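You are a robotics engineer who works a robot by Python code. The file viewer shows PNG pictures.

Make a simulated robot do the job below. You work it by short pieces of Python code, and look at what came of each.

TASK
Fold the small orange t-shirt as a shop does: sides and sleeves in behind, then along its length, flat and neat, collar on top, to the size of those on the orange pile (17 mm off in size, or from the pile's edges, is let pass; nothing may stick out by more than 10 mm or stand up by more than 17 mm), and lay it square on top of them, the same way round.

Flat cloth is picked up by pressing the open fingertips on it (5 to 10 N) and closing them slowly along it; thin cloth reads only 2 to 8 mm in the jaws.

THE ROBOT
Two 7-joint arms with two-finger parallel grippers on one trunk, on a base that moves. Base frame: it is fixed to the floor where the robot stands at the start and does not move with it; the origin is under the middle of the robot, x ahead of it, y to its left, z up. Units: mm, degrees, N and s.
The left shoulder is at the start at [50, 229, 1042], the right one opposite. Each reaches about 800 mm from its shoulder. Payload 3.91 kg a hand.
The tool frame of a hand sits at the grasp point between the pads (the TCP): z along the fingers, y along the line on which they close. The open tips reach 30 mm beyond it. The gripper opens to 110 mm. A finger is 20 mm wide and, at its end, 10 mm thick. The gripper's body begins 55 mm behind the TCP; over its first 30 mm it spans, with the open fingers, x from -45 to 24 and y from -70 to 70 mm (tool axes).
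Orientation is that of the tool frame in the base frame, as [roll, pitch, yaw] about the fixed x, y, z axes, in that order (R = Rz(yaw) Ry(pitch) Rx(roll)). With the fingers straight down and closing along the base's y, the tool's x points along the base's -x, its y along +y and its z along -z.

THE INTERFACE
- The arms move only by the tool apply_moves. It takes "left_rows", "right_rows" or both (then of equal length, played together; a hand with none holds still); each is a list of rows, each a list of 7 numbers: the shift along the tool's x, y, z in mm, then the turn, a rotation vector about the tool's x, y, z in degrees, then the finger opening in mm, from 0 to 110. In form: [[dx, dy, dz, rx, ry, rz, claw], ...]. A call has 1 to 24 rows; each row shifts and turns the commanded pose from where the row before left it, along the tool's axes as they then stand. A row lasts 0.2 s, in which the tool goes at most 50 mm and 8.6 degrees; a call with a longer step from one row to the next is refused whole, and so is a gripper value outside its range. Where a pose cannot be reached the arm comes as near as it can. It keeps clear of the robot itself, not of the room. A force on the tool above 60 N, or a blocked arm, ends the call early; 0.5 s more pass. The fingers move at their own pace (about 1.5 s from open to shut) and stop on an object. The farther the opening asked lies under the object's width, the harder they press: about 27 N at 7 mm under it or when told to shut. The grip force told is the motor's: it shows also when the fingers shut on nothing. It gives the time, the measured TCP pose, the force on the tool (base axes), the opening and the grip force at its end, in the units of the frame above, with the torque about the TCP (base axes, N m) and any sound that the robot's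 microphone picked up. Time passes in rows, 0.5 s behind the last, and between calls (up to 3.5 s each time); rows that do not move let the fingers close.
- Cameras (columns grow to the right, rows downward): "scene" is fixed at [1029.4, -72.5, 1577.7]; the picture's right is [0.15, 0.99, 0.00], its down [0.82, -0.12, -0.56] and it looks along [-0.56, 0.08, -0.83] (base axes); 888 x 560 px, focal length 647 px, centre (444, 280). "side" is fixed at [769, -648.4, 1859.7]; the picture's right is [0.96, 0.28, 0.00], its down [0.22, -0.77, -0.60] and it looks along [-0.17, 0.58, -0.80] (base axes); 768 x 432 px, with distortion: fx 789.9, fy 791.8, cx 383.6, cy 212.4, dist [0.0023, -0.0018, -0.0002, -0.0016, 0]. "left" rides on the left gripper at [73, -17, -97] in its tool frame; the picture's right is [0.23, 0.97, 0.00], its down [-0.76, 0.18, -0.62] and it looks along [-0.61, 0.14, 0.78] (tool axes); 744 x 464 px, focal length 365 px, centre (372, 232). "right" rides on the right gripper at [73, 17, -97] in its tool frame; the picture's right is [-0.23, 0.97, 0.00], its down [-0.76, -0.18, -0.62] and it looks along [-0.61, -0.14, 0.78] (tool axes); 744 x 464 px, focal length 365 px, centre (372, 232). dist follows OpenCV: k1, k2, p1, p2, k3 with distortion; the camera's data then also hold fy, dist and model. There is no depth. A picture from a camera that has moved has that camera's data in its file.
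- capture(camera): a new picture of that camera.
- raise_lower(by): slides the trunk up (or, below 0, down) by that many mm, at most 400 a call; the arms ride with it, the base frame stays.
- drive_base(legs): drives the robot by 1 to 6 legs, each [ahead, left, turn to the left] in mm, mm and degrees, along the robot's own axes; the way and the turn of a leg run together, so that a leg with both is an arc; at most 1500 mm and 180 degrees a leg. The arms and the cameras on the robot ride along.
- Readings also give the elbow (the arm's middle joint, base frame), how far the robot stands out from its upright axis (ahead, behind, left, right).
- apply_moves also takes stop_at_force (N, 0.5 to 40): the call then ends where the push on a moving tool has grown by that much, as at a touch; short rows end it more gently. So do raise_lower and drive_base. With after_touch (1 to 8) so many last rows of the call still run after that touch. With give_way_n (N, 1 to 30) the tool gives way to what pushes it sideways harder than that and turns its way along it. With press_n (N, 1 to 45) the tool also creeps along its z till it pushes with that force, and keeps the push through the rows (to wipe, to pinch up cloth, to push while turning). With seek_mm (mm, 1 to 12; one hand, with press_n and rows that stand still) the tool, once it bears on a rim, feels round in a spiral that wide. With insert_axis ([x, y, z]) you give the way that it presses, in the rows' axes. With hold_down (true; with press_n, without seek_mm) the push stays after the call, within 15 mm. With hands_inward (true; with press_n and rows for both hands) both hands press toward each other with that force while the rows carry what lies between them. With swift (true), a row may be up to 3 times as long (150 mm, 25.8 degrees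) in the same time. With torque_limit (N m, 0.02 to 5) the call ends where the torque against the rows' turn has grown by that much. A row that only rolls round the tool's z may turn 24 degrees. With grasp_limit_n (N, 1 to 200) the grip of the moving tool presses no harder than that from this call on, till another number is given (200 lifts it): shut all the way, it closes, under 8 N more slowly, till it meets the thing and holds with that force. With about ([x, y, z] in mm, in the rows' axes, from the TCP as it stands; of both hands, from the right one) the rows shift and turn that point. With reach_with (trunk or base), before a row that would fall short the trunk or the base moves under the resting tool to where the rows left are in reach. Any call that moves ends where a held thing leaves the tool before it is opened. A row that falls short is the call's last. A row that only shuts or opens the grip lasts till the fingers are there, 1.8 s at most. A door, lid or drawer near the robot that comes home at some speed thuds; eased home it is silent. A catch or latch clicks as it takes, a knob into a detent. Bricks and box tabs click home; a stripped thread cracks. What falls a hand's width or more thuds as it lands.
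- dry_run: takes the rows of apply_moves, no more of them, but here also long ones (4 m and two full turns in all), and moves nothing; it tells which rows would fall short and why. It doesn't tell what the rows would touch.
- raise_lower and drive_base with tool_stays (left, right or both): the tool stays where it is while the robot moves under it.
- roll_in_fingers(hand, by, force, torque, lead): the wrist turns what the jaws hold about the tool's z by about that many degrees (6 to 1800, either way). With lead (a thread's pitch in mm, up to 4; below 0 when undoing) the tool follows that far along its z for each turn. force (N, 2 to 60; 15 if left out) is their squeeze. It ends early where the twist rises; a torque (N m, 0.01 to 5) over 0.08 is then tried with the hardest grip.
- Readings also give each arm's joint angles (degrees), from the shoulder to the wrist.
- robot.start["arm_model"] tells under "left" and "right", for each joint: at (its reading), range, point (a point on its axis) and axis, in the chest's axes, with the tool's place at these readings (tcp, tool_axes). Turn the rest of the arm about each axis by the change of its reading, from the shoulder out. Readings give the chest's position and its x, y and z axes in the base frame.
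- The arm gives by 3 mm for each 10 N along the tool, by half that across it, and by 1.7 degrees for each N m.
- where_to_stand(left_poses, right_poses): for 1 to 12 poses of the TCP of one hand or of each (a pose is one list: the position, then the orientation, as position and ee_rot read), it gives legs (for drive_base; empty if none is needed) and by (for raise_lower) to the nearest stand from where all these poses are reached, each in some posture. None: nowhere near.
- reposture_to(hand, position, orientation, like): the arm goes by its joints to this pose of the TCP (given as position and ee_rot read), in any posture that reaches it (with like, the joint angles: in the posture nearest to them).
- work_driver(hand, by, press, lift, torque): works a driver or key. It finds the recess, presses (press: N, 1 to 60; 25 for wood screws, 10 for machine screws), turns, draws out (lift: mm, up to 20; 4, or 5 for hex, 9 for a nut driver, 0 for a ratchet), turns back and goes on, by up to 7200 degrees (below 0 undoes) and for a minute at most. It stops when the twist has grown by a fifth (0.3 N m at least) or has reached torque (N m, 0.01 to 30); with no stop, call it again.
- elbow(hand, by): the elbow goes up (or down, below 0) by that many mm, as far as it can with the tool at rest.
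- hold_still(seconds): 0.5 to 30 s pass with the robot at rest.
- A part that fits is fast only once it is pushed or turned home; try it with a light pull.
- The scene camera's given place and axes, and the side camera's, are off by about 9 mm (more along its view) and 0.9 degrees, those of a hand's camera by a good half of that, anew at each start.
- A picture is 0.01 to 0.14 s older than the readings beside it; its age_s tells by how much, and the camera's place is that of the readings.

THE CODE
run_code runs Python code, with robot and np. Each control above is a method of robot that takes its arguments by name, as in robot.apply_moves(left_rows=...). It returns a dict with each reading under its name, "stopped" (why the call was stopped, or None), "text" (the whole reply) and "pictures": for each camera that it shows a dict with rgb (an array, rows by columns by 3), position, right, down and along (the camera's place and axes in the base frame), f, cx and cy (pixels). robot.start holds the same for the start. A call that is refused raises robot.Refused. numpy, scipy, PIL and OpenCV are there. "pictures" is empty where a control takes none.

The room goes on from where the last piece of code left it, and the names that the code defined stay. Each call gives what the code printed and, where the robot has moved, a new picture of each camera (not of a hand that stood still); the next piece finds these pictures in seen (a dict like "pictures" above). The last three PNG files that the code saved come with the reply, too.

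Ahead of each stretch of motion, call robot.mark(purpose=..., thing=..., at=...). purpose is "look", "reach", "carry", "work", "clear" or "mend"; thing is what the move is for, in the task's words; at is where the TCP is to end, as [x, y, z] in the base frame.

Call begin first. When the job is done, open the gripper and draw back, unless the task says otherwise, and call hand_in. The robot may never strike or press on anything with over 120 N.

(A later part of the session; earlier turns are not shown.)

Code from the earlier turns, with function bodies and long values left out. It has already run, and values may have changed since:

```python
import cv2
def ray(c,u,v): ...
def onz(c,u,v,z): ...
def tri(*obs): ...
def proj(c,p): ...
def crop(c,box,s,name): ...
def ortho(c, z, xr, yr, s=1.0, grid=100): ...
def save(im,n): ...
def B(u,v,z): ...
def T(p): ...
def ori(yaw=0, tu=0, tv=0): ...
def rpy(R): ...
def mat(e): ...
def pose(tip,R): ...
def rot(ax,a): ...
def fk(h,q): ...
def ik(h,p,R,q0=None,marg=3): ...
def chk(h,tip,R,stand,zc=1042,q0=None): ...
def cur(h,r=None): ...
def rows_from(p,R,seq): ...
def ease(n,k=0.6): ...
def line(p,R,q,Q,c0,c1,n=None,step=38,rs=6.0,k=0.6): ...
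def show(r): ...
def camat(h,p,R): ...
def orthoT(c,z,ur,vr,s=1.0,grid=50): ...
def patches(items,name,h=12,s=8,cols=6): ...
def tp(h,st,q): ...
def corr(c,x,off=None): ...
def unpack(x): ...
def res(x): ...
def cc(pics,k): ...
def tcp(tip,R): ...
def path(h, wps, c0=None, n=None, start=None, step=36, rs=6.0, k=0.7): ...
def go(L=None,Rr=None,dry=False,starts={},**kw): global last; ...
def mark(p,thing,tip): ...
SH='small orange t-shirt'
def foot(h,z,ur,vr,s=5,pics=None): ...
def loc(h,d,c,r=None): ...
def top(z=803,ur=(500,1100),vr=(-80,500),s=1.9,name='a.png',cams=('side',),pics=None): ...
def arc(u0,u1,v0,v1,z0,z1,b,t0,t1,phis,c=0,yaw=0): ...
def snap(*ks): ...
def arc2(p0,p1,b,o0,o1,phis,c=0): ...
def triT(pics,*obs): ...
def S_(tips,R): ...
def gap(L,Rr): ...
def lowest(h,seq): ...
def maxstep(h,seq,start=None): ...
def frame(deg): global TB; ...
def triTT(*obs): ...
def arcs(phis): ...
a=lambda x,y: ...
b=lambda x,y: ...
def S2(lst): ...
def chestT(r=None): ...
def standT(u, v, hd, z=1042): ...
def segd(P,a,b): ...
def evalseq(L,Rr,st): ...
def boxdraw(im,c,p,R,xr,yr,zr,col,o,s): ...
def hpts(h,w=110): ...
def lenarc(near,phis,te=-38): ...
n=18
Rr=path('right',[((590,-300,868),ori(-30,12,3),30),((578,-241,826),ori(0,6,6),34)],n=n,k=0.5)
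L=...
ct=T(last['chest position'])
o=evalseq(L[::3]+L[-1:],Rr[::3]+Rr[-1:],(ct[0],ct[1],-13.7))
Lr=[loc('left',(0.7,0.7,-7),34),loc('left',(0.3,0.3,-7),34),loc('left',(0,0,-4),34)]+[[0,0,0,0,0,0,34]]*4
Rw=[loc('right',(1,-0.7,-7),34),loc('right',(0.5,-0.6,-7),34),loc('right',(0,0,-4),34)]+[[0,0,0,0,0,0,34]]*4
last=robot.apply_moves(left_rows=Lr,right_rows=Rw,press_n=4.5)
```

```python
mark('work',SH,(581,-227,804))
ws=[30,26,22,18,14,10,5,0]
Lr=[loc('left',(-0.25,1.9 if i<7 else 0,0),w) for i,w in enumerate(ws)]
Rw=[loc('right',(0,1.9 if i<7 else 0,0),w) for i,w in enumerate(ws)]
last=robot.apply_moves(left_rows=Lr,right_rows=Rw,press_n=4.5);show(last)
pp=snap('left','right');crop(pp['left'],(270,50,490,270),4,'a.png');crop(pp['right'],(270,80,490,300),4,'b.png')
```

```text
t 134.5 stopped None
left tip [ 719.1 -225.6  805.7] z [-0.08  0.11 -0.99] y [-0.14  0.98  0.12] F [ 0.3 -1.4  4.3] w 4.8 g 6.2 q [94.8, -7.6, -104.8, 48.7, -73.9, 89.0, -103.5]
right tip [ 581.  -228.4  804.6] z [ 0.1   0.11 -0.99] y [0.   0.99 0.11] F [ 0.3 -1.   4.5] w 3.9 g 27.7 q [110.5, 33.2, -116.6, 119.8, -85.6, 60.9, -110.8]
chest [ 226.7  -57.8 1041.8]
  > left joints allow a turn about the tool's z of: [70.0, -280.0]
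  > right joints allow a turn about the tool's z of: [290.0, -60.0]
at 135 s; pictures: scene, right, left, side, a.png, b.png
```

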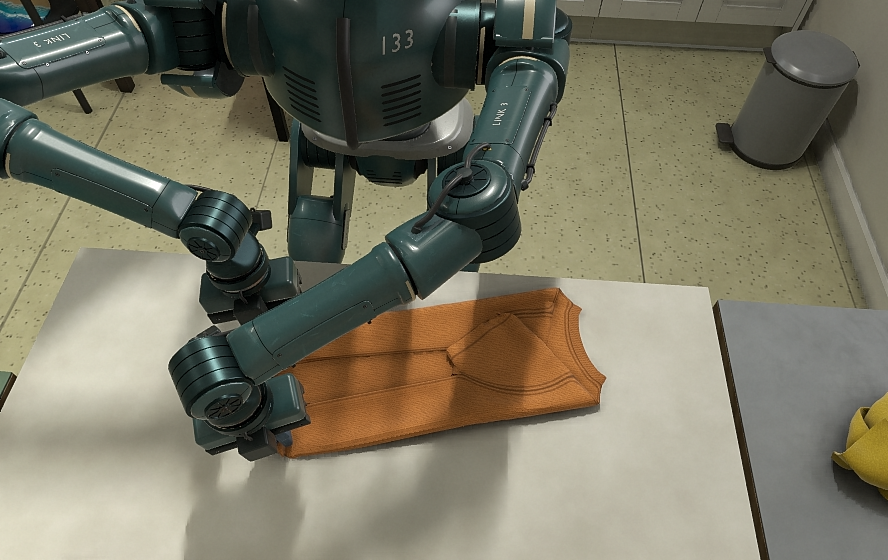

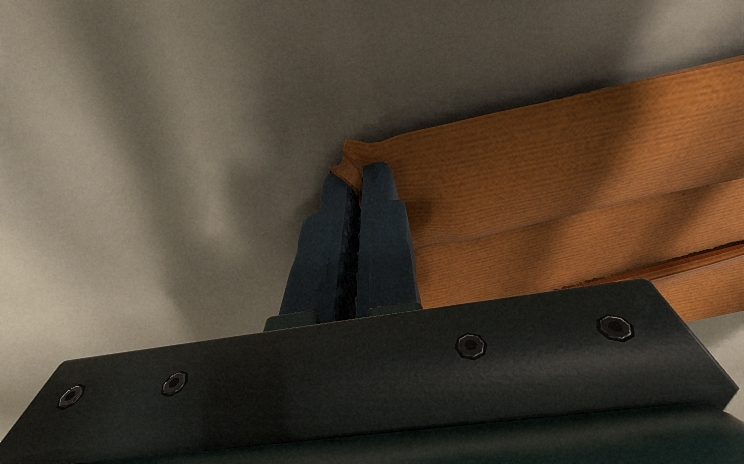

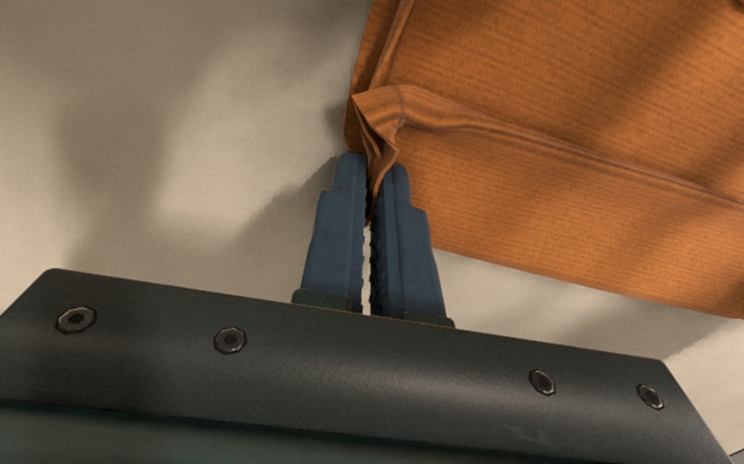

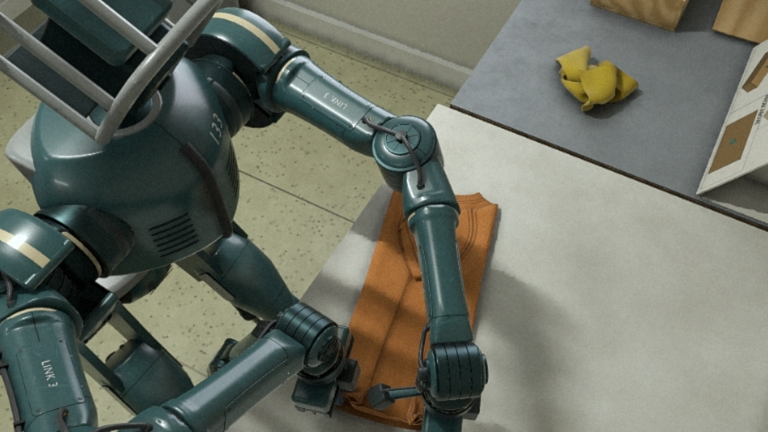

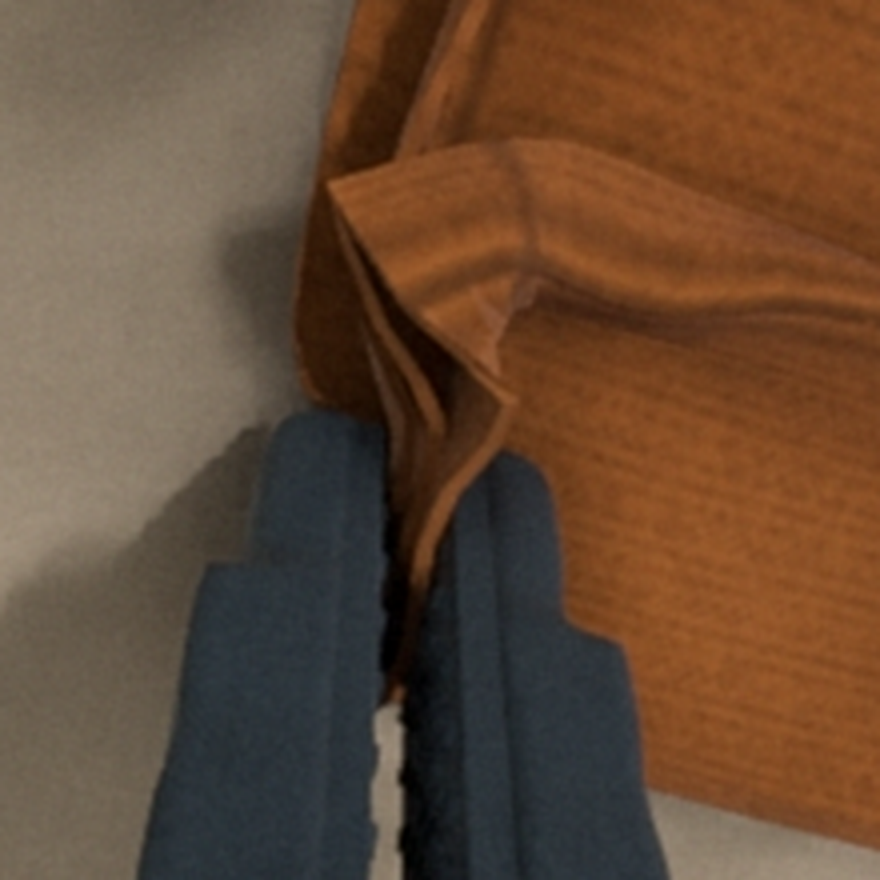

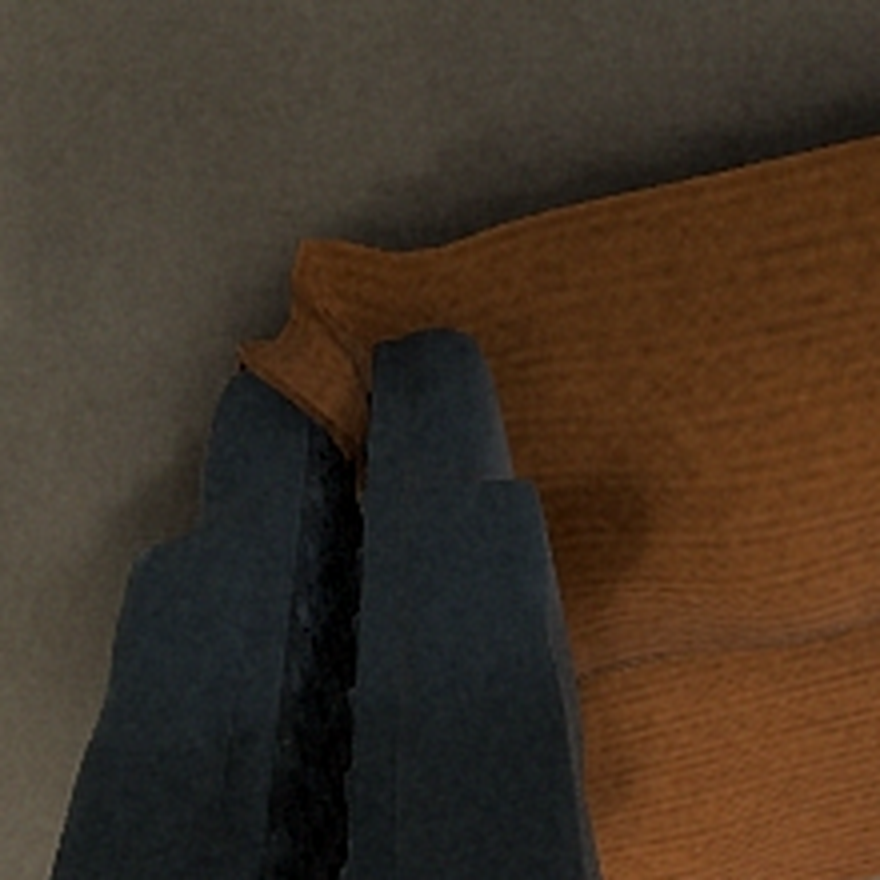

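```python
def arcs(phis):
    return (arc2((719,-225.6,805.7),(719,148,828),152,(8,-5,6),(6,-8,-40),phis),arc2((581,-228.4,804.6),(581,145,827),152,(0,6,6),(0,10,-40),phis))
mark('work',SH,(581,-225,833))
L,Rr=arcs(np.array([1,2.5,4.5,7,10]));go(L,Rr,stop_at_force=5)
if last['stopped'] is None and min(last['left_gripper_width'],last['right_gripper_width'])>1:
    mark('work',SH,(581,-42,968))
    L,Rr=arcs(10+80*ease(11,0.5));print(gap(L,Rr));go(L,Rr)
```

```text
t 136.3 stopped None
left tip [ 719.7 -222.7  831.8] z [-0.1   0.06 -0.99] y [-0.14  0.99  0.07] F [-0.  -0.2  0. ] w 4.6 g 5.2 q [97.1, -4.6, -102.4, 52.2, -72.3, 89.5, -102.7]
right tip [ 581.1 -226.   830.4] z [ 0.11  0.06 -0.99] y [0.   1.   0.06] F [ 0.2  0.4 -0.6] w 3.7 g 27.5 q [113.6, 31.5, -114.3, 119.7, -82.3, 65.3, -109.8]
chest [ 227.2  -57.9 1041.7]
  > left joints allow a turn about the tool's z of: [70.0, -290.0]
  > right joints allow a turn about the tool's z of: [300.0, -60.0]
[19. 20. 20. 21. 22. 23. 24. 24. 25. 26. 26.]
t 139.0 stopped None
left tip [718.9 -38.9 969.1] z [-0.11 -0.29 -0.95] y [-0.12  0.95 -0.28] F [-0.3 -0.3  0. ] w 4.6 g 5.2 q [107.0, 42.0, -89.3, 92.1, -64.0, 88.5, -107.4]
right tip [580.  -41.  966.9] z [ 0.14 -0.29 -0.95] y [-0.    0.96 -0.29] F [ 0.5 -0.3 -0.3] w 3.7 g 26.6 q [129.2, -13.0, -99.2, 85.7, -61.0, 92.2, -103.4]
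chest [ 227.3  -57.7 1042.4]
  > left joints allow a turn about the tool's z of: [70.0, -300.0]
  > right joints allow a turn about the tool's z of: [130.0, -70.0]
at 139 s; pictures: scene, right, left, side
```

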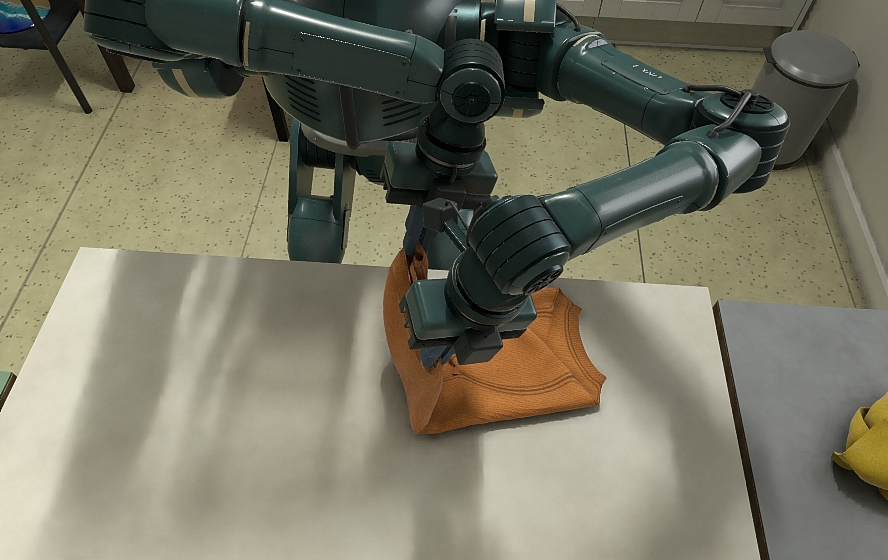

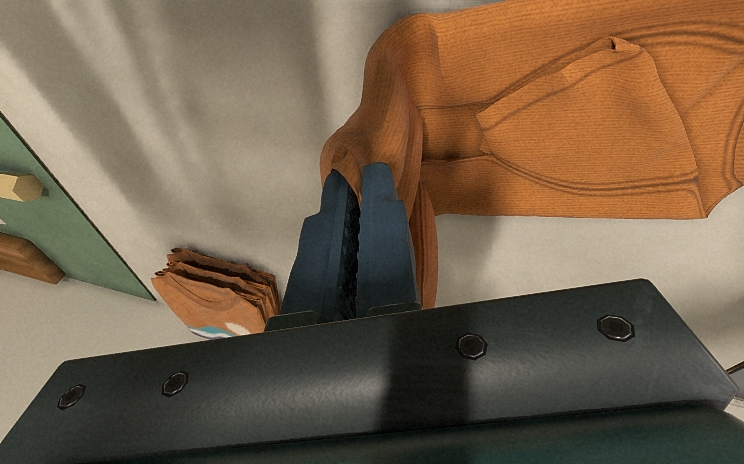

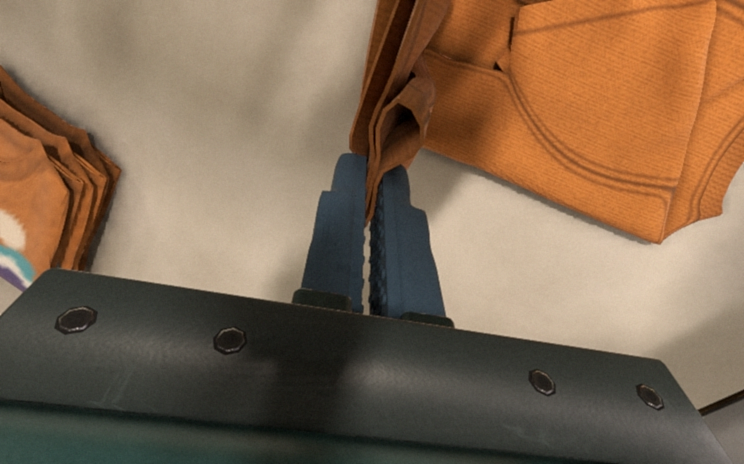

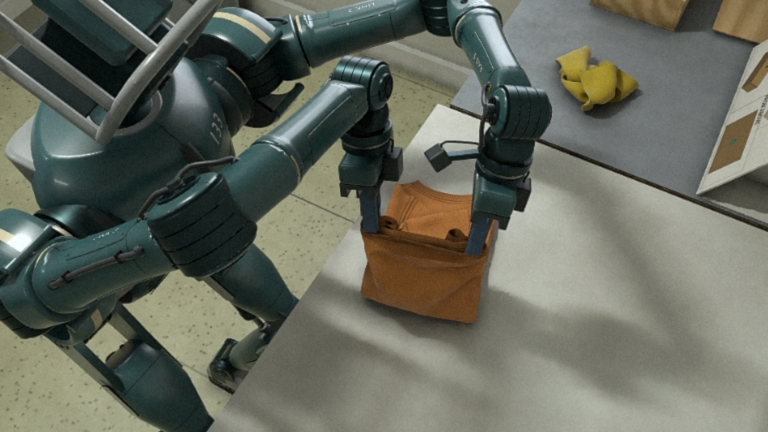

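```python
P14=dict(seen)
Ls,Rs=[(*cur('left'),4)],[(*cur('right'),4)]
for f in(0,.33,.66,1): print(evalseq(Ls,Rs,(227+38*f,-58+268*f,-13.7))[:,:8].round())
mark('work',SH,(581,-42,968))
last=robot.drive_base(legs=[[-27,268,0]],tool_stays='both');show(last)
if last['stopped'] is None:
    mark('work',SH,(581,125,890))
    L,Rr=arcs(90+64*ease(9,0.5));print(gap(L,Rr));go(L,Rr)
pp=snap('side','scene');top(ur=(520,800),vr=(-110,240),s=3,cams=('scene',),pics=pp);top(ur=(520,800),vr=(-110,240),s=3,pics=pp,name='b.png')
```

```text
[[   0.    0.   58.   46.   26.   92. -110. -104.]]
[[   0.    0.   69.   46.   26.   81. -104. -103.]]
[[   0.    0.   73.   46.   26.   88. -100. -107.]]
[[   0.    0.   71.   46.   26.  112. -102. -115.]]
t 145.3 stopped None
left tip [719.3 -39.4 968.5] z [-0.11 -0.29 -0.95] y [-0.12  0.95 -0.28] F [-0.5  0.   0.2] w 4.6 g 5.0 q [106.5, -4.7, -90.0, 54.5, -65.0, 83.8, -99.5]
right tip [580.3 -42.  967.4] z [ 0.14 -0.29 -0.94] y [-0.    0.95 -0.3 ] F [ 0.4 -0.   0. ] w 3.7 g 27.0 q [133.2, 37.0, -108.2, 123.8, -71.2, 92.4, -115.9]
chest [ 265.4  207.7 1042.2]
[26. 27. 28. 28. 29. 30. 31. 31. 32.]
t 147.8 stopped None
left tip [718.3 128.6 891.3] z [-0.13 -0.54 -0.83] y [-0.11  0.84 -0.53] F [-0.8 -0.3  0.1] w 4.6 g 5.1 q [92.6, 39.4, -87.6, 101.6, -70.6, 63.7, -103.4]
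right tip [580.8 125.3 890.3] z [ 0.16 -0.54 -0.82] y [ 0.01  0.84 -0.55] F [ 0.5 -0.  -0.1] w 3.7 g 26.8 q [126.0, -9.5, -108.9, 106.9, -69.0, 92.3, -92.3]
chest [ 265.2  207.4 1042.6]
  > left joints allow a turn about the tool's z of: [70.0, -320.0]
  > right joints allow a turn about the tool's z of: [150.0, -80.0]
at 148 s; pictures: scene, right, left, side, a.png, b.png
```

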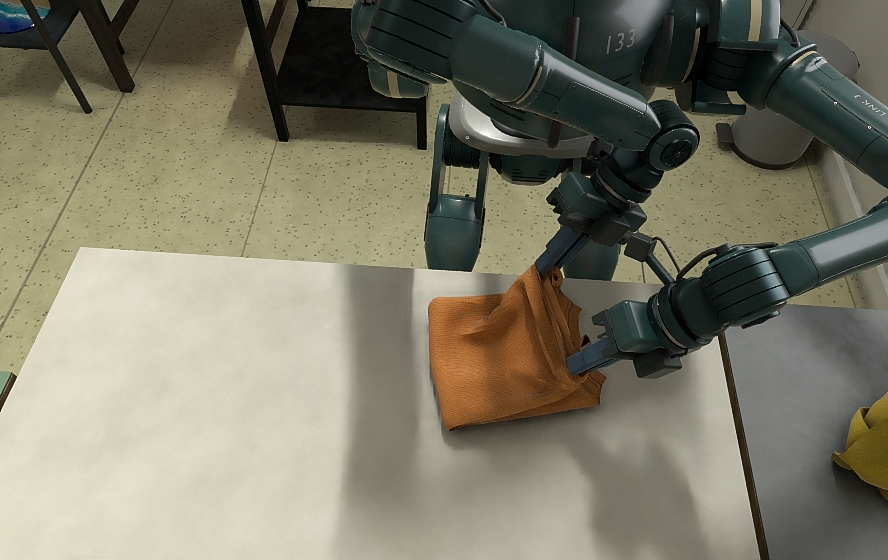

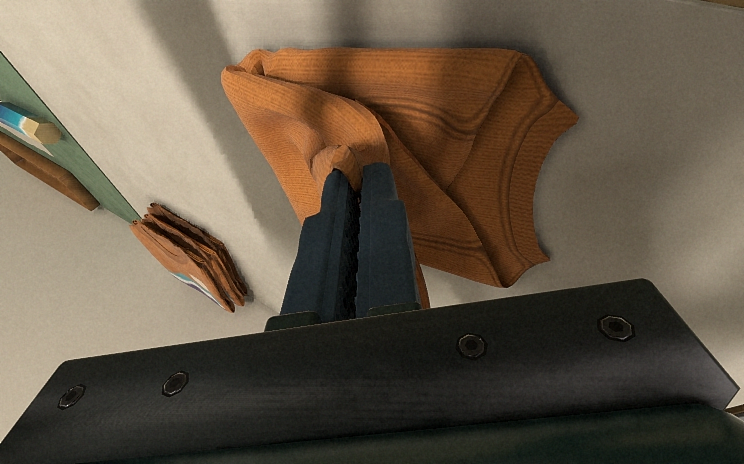

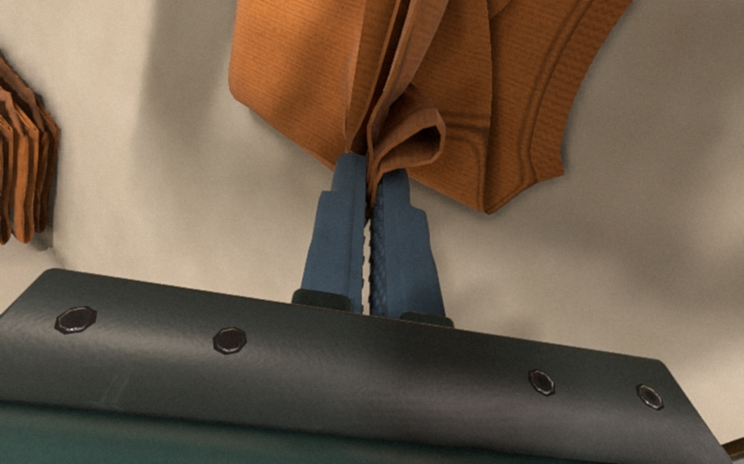

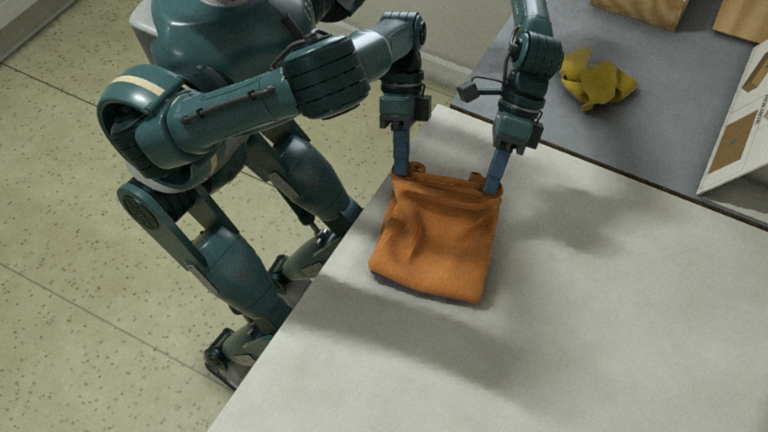

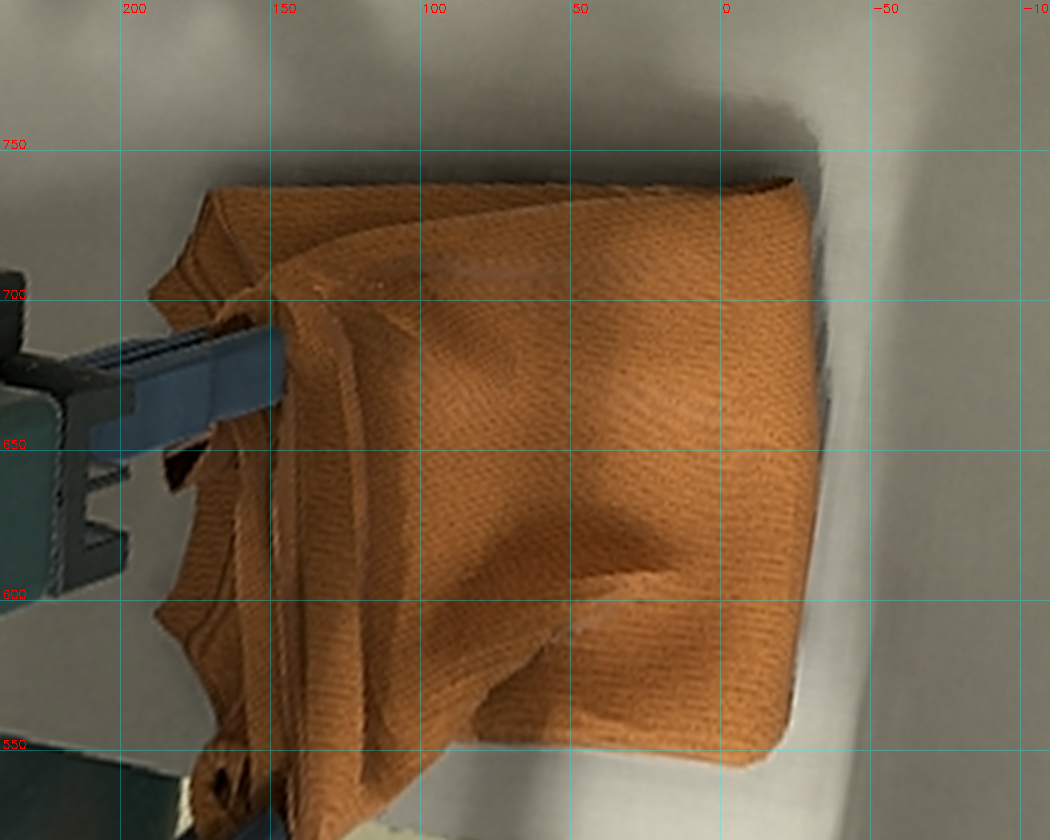

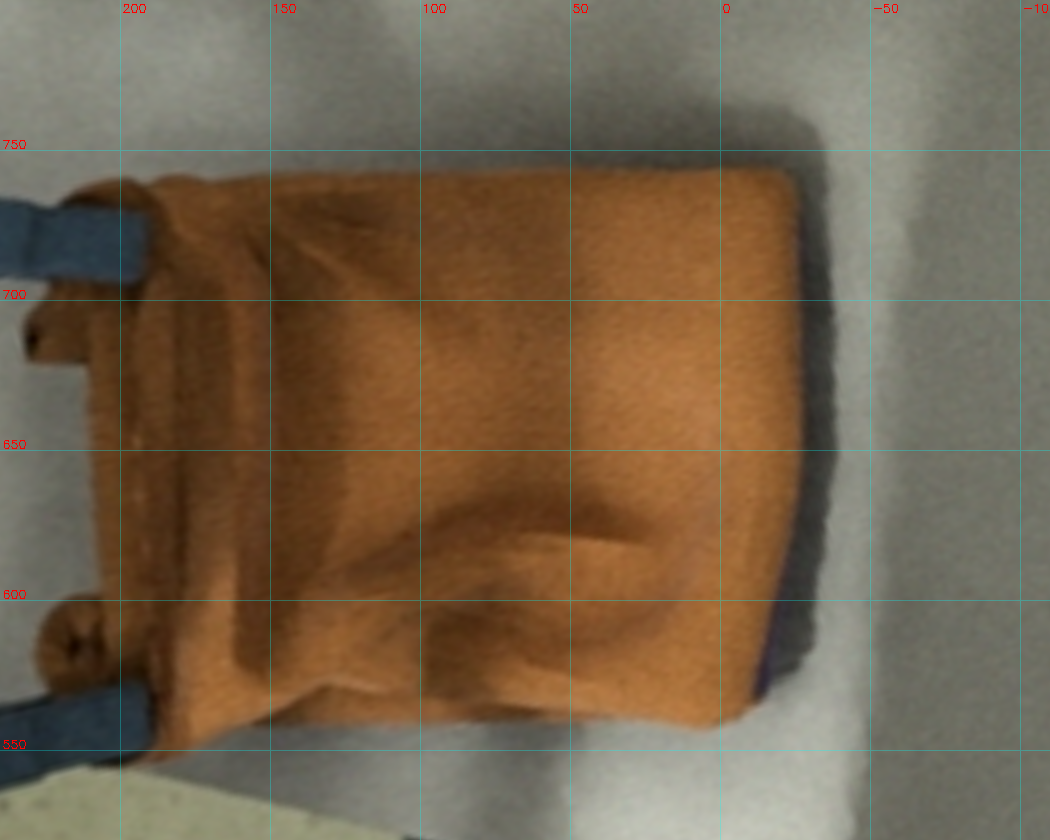

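```python
P15=dict(seen)
def bright(c,box,s,name,g=0.75):
    im=c['rgb'][box[1]:box[3],box[0]:box[2]].astype(float)
    save(cv2.resize(np.clip((im/255)**g*255,0,255).astype(np.uint8),None,fx=s,fy=s,interpolation=cv2.INTER_CUBIC),name)
bright(seen['right'],(200,20,600,310),3,'a.png')
bright(seen['scene'],(415,245,625,445),5,'b.png')
bright(seen['side'],(355,145,525,320),6,'c.png')
print(triT(P15,('right',221,76),('scene',430,303)),triT(P15,('left',230,92),('scene',449,429)))
```

```text
(array([571. , -21.1, 831.6]), [0.1, 0.1]) (array([743.8, -25.3, 818.4]), [0.8, 0.8])
at 148 s; pictures: a.png, b.png, c.png
```

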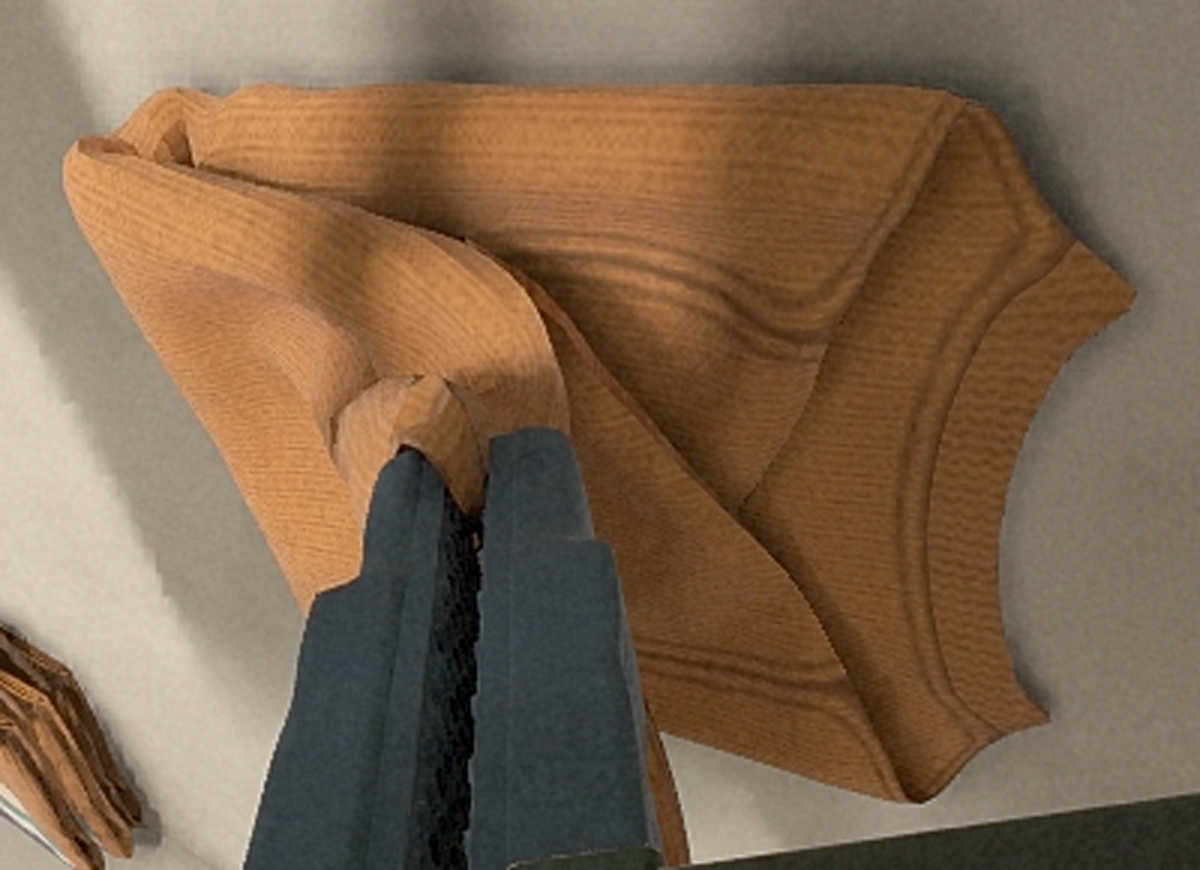

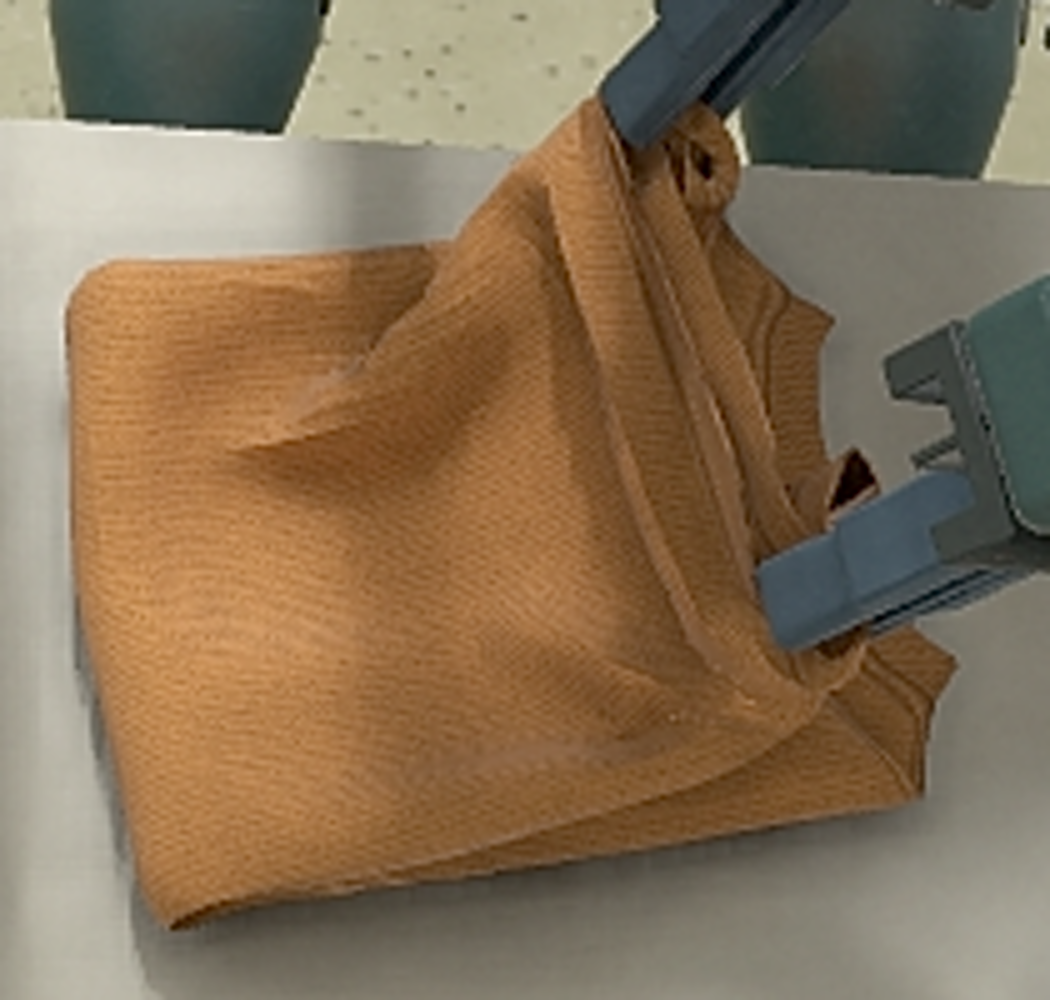

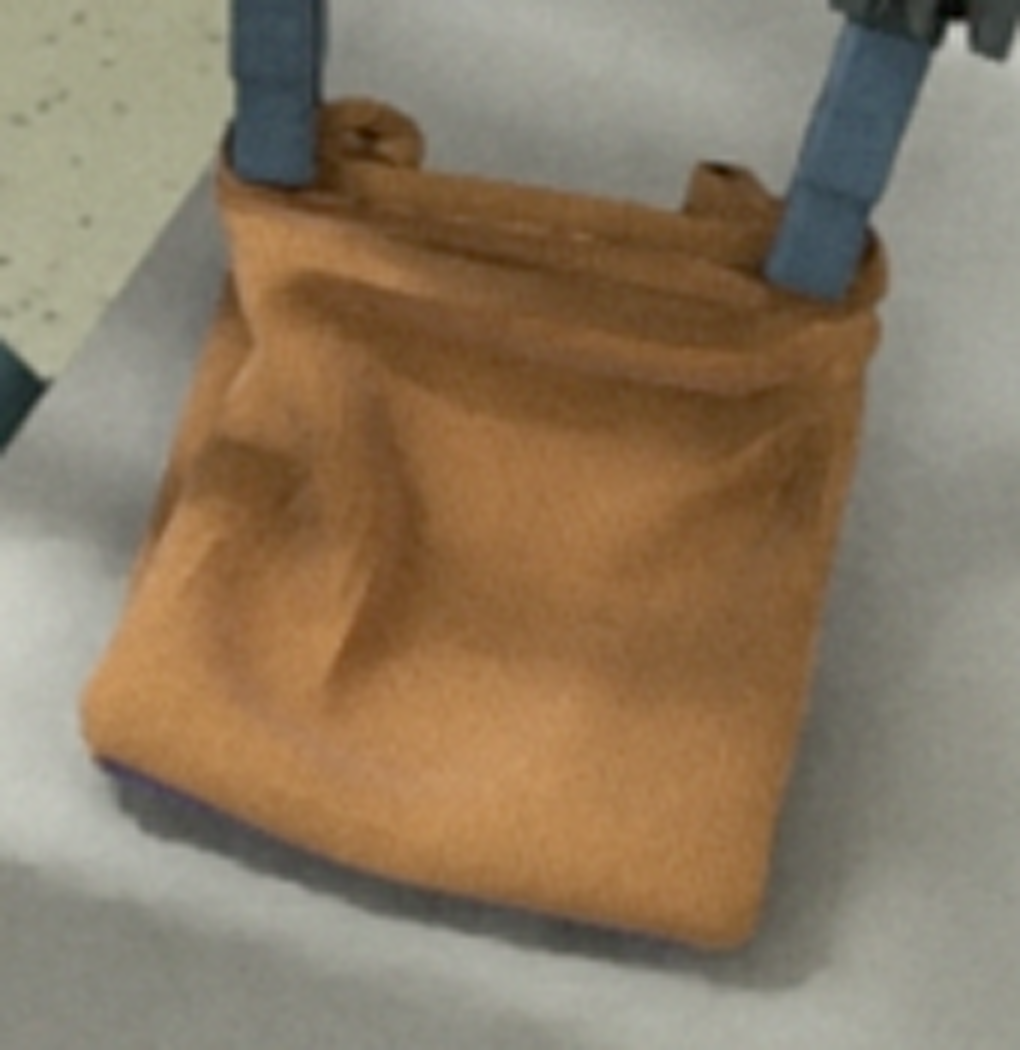

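```python
def two(wps,n,starts=(None,None),k=0.5):
    L=path('left',[((719,v+3,z+1),ori(6,-7,t),0) for v,z,t in wps],n=n,c0=0,k=k,start=starts[0])
    Rr=path('right',[((581,v,z),ori(0,9,t),0) for v,z,t in wps],n=n,c0=0,k=k,start=starts[1])
    return L,Rr
mark('mend',SH,(581,-95,980))
L,Rr=two([(60,945,-28),(-30,988,-20),(-95,980,-14)],11)
print(gap(L,Rr),maxstep('left',L))
go(L,Rr)
pp=snap('side','scene','right');bright(pp['side'],(335,145,525,345),5,'a.png')
```

```text
[31. 31. 30. 30. 29. 29. 29. 29. 29. 29. 29.] (np.float64(32.0), np.float64(2.3))
DRY: left hand would fall short: row 11 (row 11: joint 2 at its end (1 is at the shoulder); short by 6.0 mm and 1.0 degrees; no clear posture reaches the last pose from here; it does with the base 100.0 mm ahead and 0.0 to the left; it does with the tool turned by [-9.0, -11.0, 4.0] degrees about the base axes; with reach_with the robot looks for a place from which the rows are in reach)
at 148 s; pictures: scene, side, a.png
```

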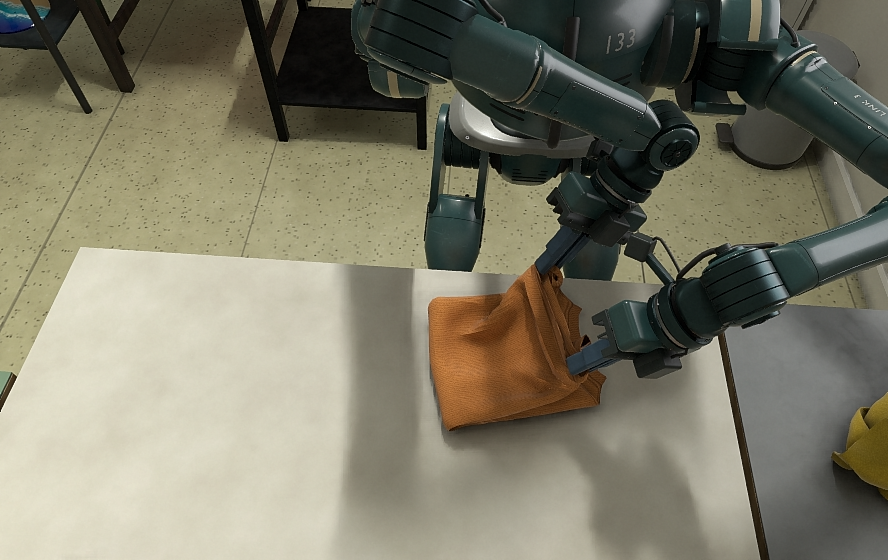

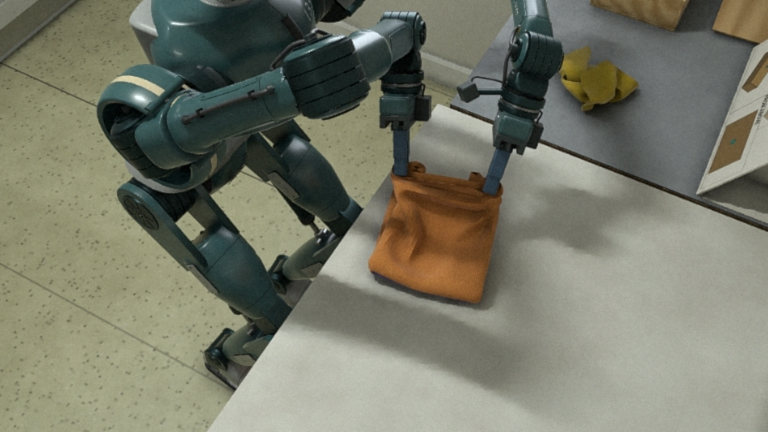

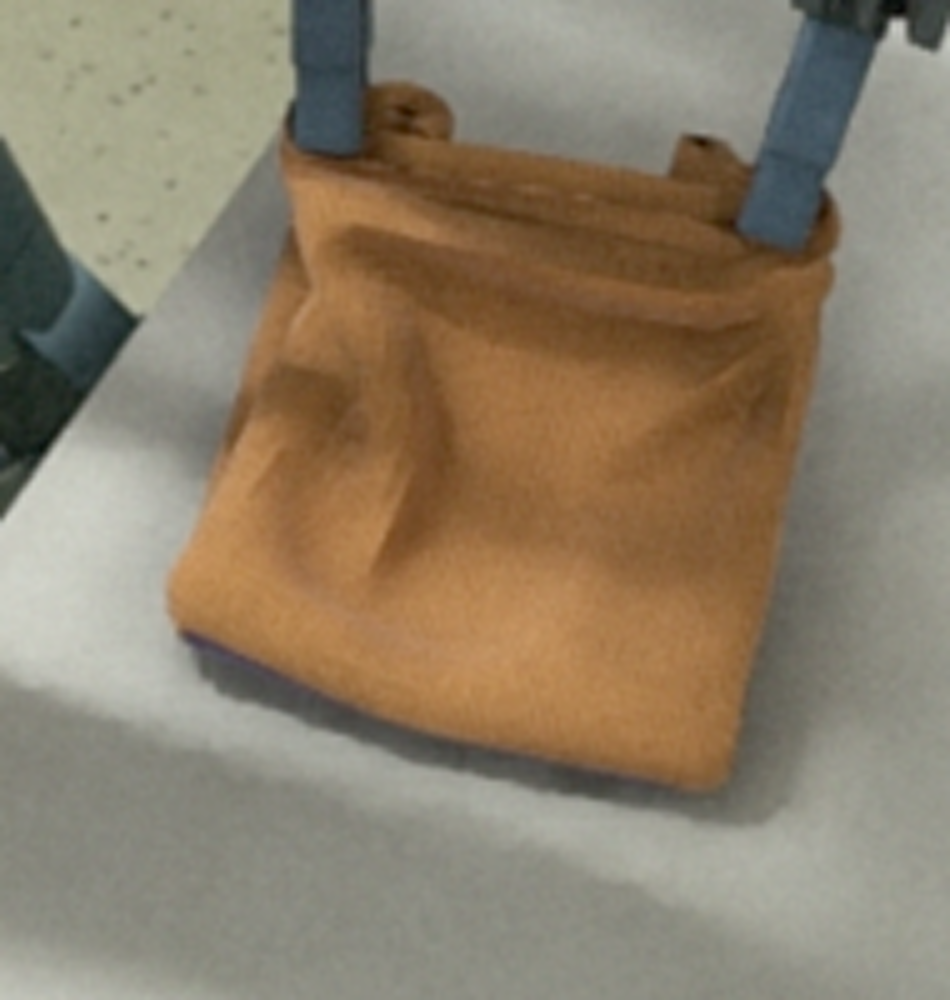

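```python
P16=snap('scene','side','left','right')
show(last)
save(np.hstack([orthoT(cc(P16,k),806,(480,820),(-140,260),2.4) for k in ('scene','side')]),'a.png')
save(P16['side']['rgb'],'b.png')
save(np.hstack([P16['left']['rgb'],P16['right']['rgb']]),'c.png')
```

```text
t 147.8 stopped None
left tip [718.3 128.6 891.3] z [-0.13 -0.54 -0.83] y [-0.11  0.84 -0.53] F [-0.8 -0.3  0.1] w 4.6 g 5.1 q [92.6, 39.4, -87.6, 101.6, -70.6, 63.7, -103.4]
right tip [580.8 125.3 890.3] z [ 0.16 -0.54 -0.82] y [ 0.01  0.84 -0.55] F [ 0.5 -0.  -0.1] w 3.7 g 26.8 q [126.0, -9.5, -108.9, 106.9, -69.0, 92.3, -92.3]
chest [ 265.2  207.4 1042.6]
  > left joints allow a turn about the tool's z of: [70.0, -320.0]
  > right joints allow a turn about the tool's z of: [150.0, -80.0]
at 148 s; pictures: a.png, b.png, c.png
```

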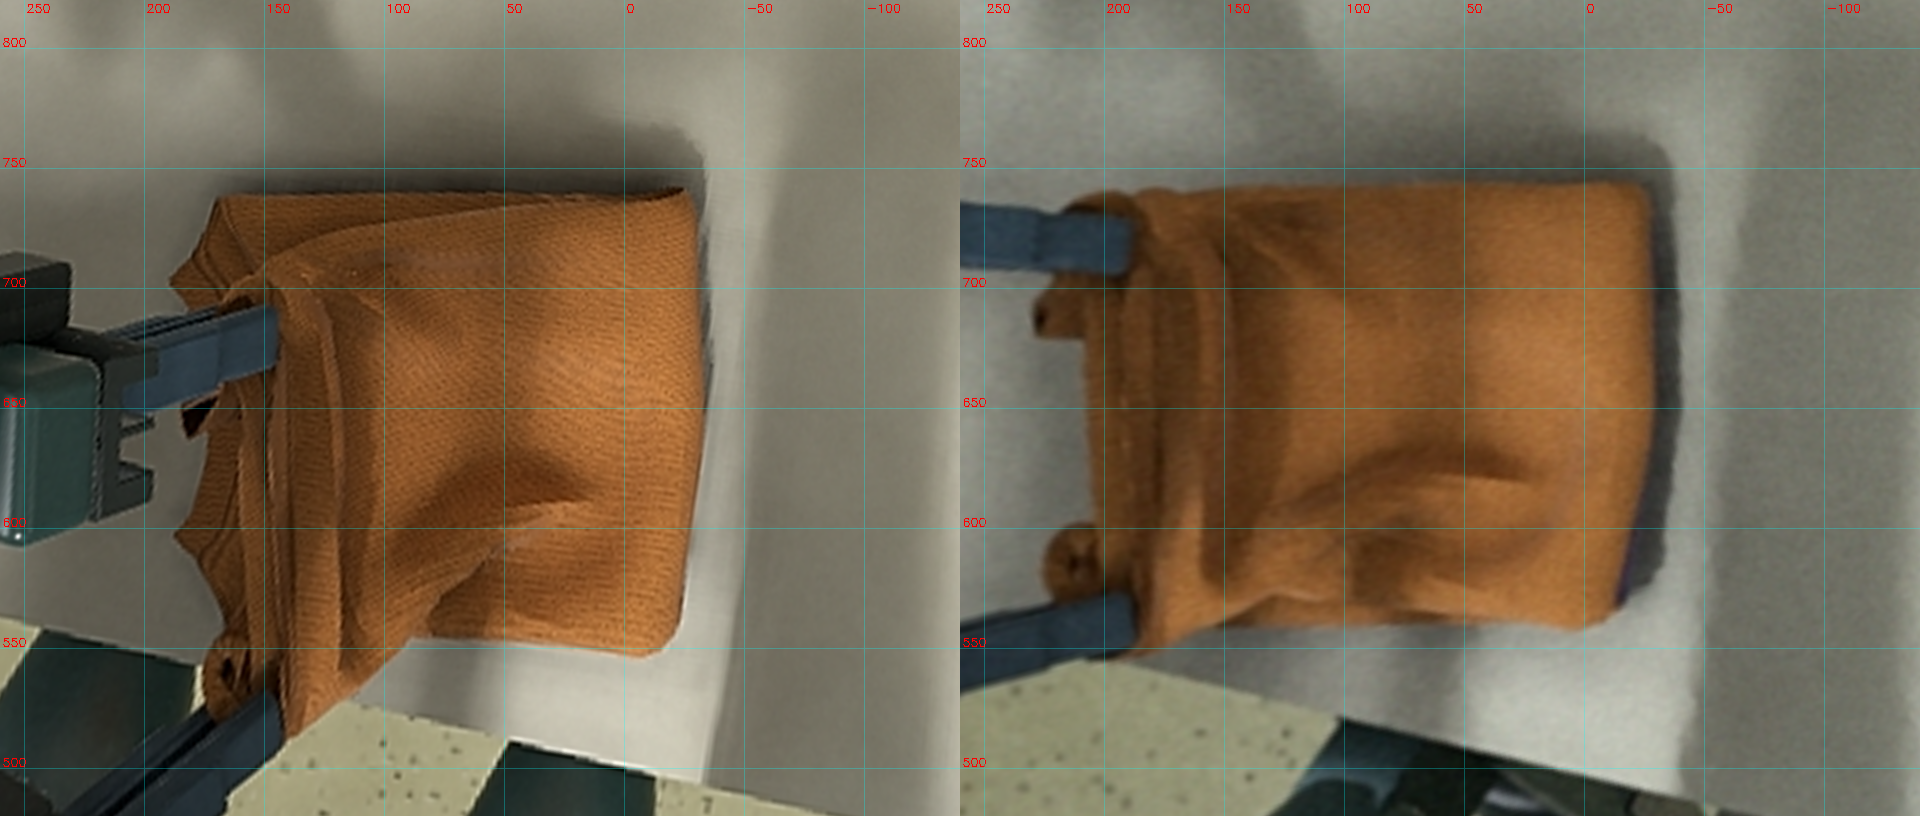

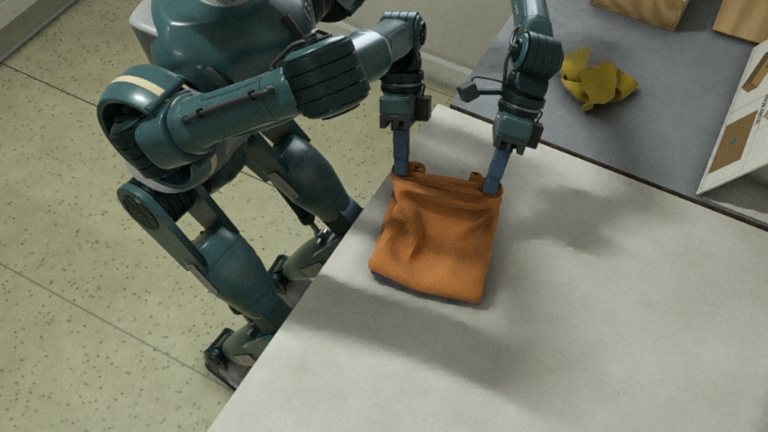

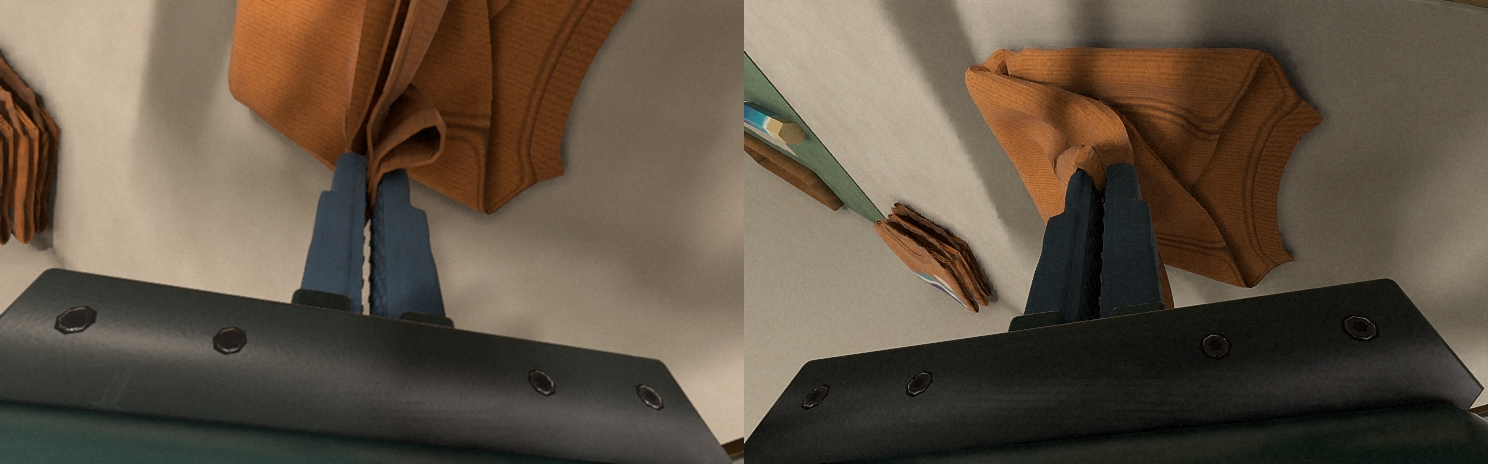

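```python
L,Rr=two([(60,945,-29),(-20,985,-23),(-78,982,-19)],11)
print(go(L,Rr,dry=True))
print(evalseq(L,Rr,(265,207,-13.7)) if False else '')
```

```text
DRY: every row is in reach
False
at 148 s; pictures: scene, side
```

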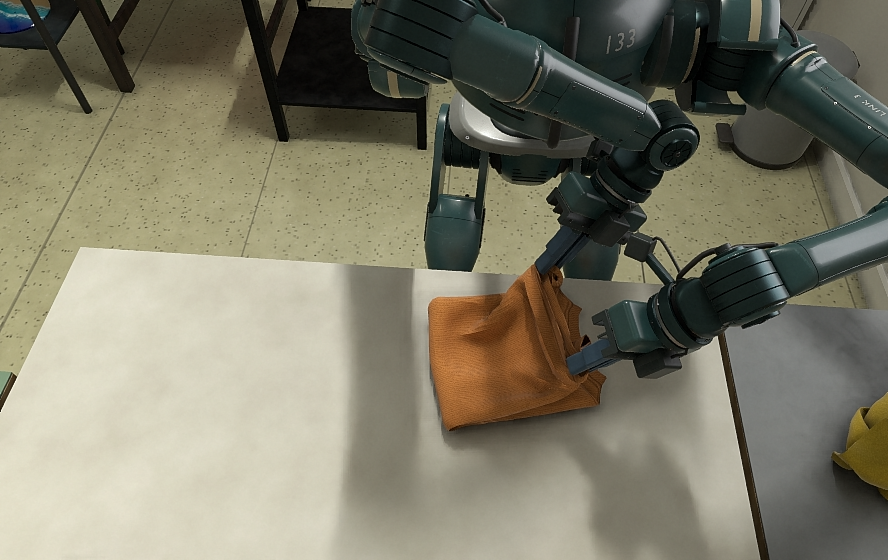

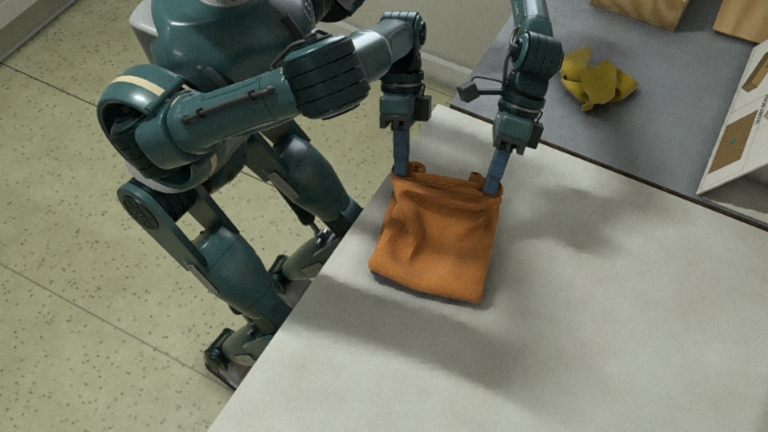

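```python
mark('mend','small orange t-shirt: hem back over the fold line',(650,-78,982))
go(L,Rr)
P=snap('scene','side','left','right')
save(np.hstack([orthoT(cc(P,k),806,(480,820),(-140,260),2.4) for k in ('scene','side')]),'a.png')
```

```text
t 150.6 stopped None
left tip [719.5 -74.3 984.9] z [-0.12 -0.33 -0.94] y [-0.11  0.94 -0.32] F [-0.5 -0.2  0. ] w 4.6 g 5.1 q [106.7, -12.3, -87.8, 42.0, -64.6, 85.3, -104.5]
right tip [582.  -77.8 982.7] z [ 0.16 -0.32 -0.93] y [-0.    0.94 -0.33] F [ 0.5  0.2 -0.6] w 3.7 g 27.6 q [135.1, 42.2, -109.1, 123.6, -73.3, 95.7, -121.8]
chest [ 265.2  207.7 1042.3]
  > left joints allow a turn about the tool's z of: [60.0, -290.0]
  > right joints allow a turn about the tool's z of: [310.0, -50.0]
at 151 s; pictures: scene, right, left, side, a.png
```

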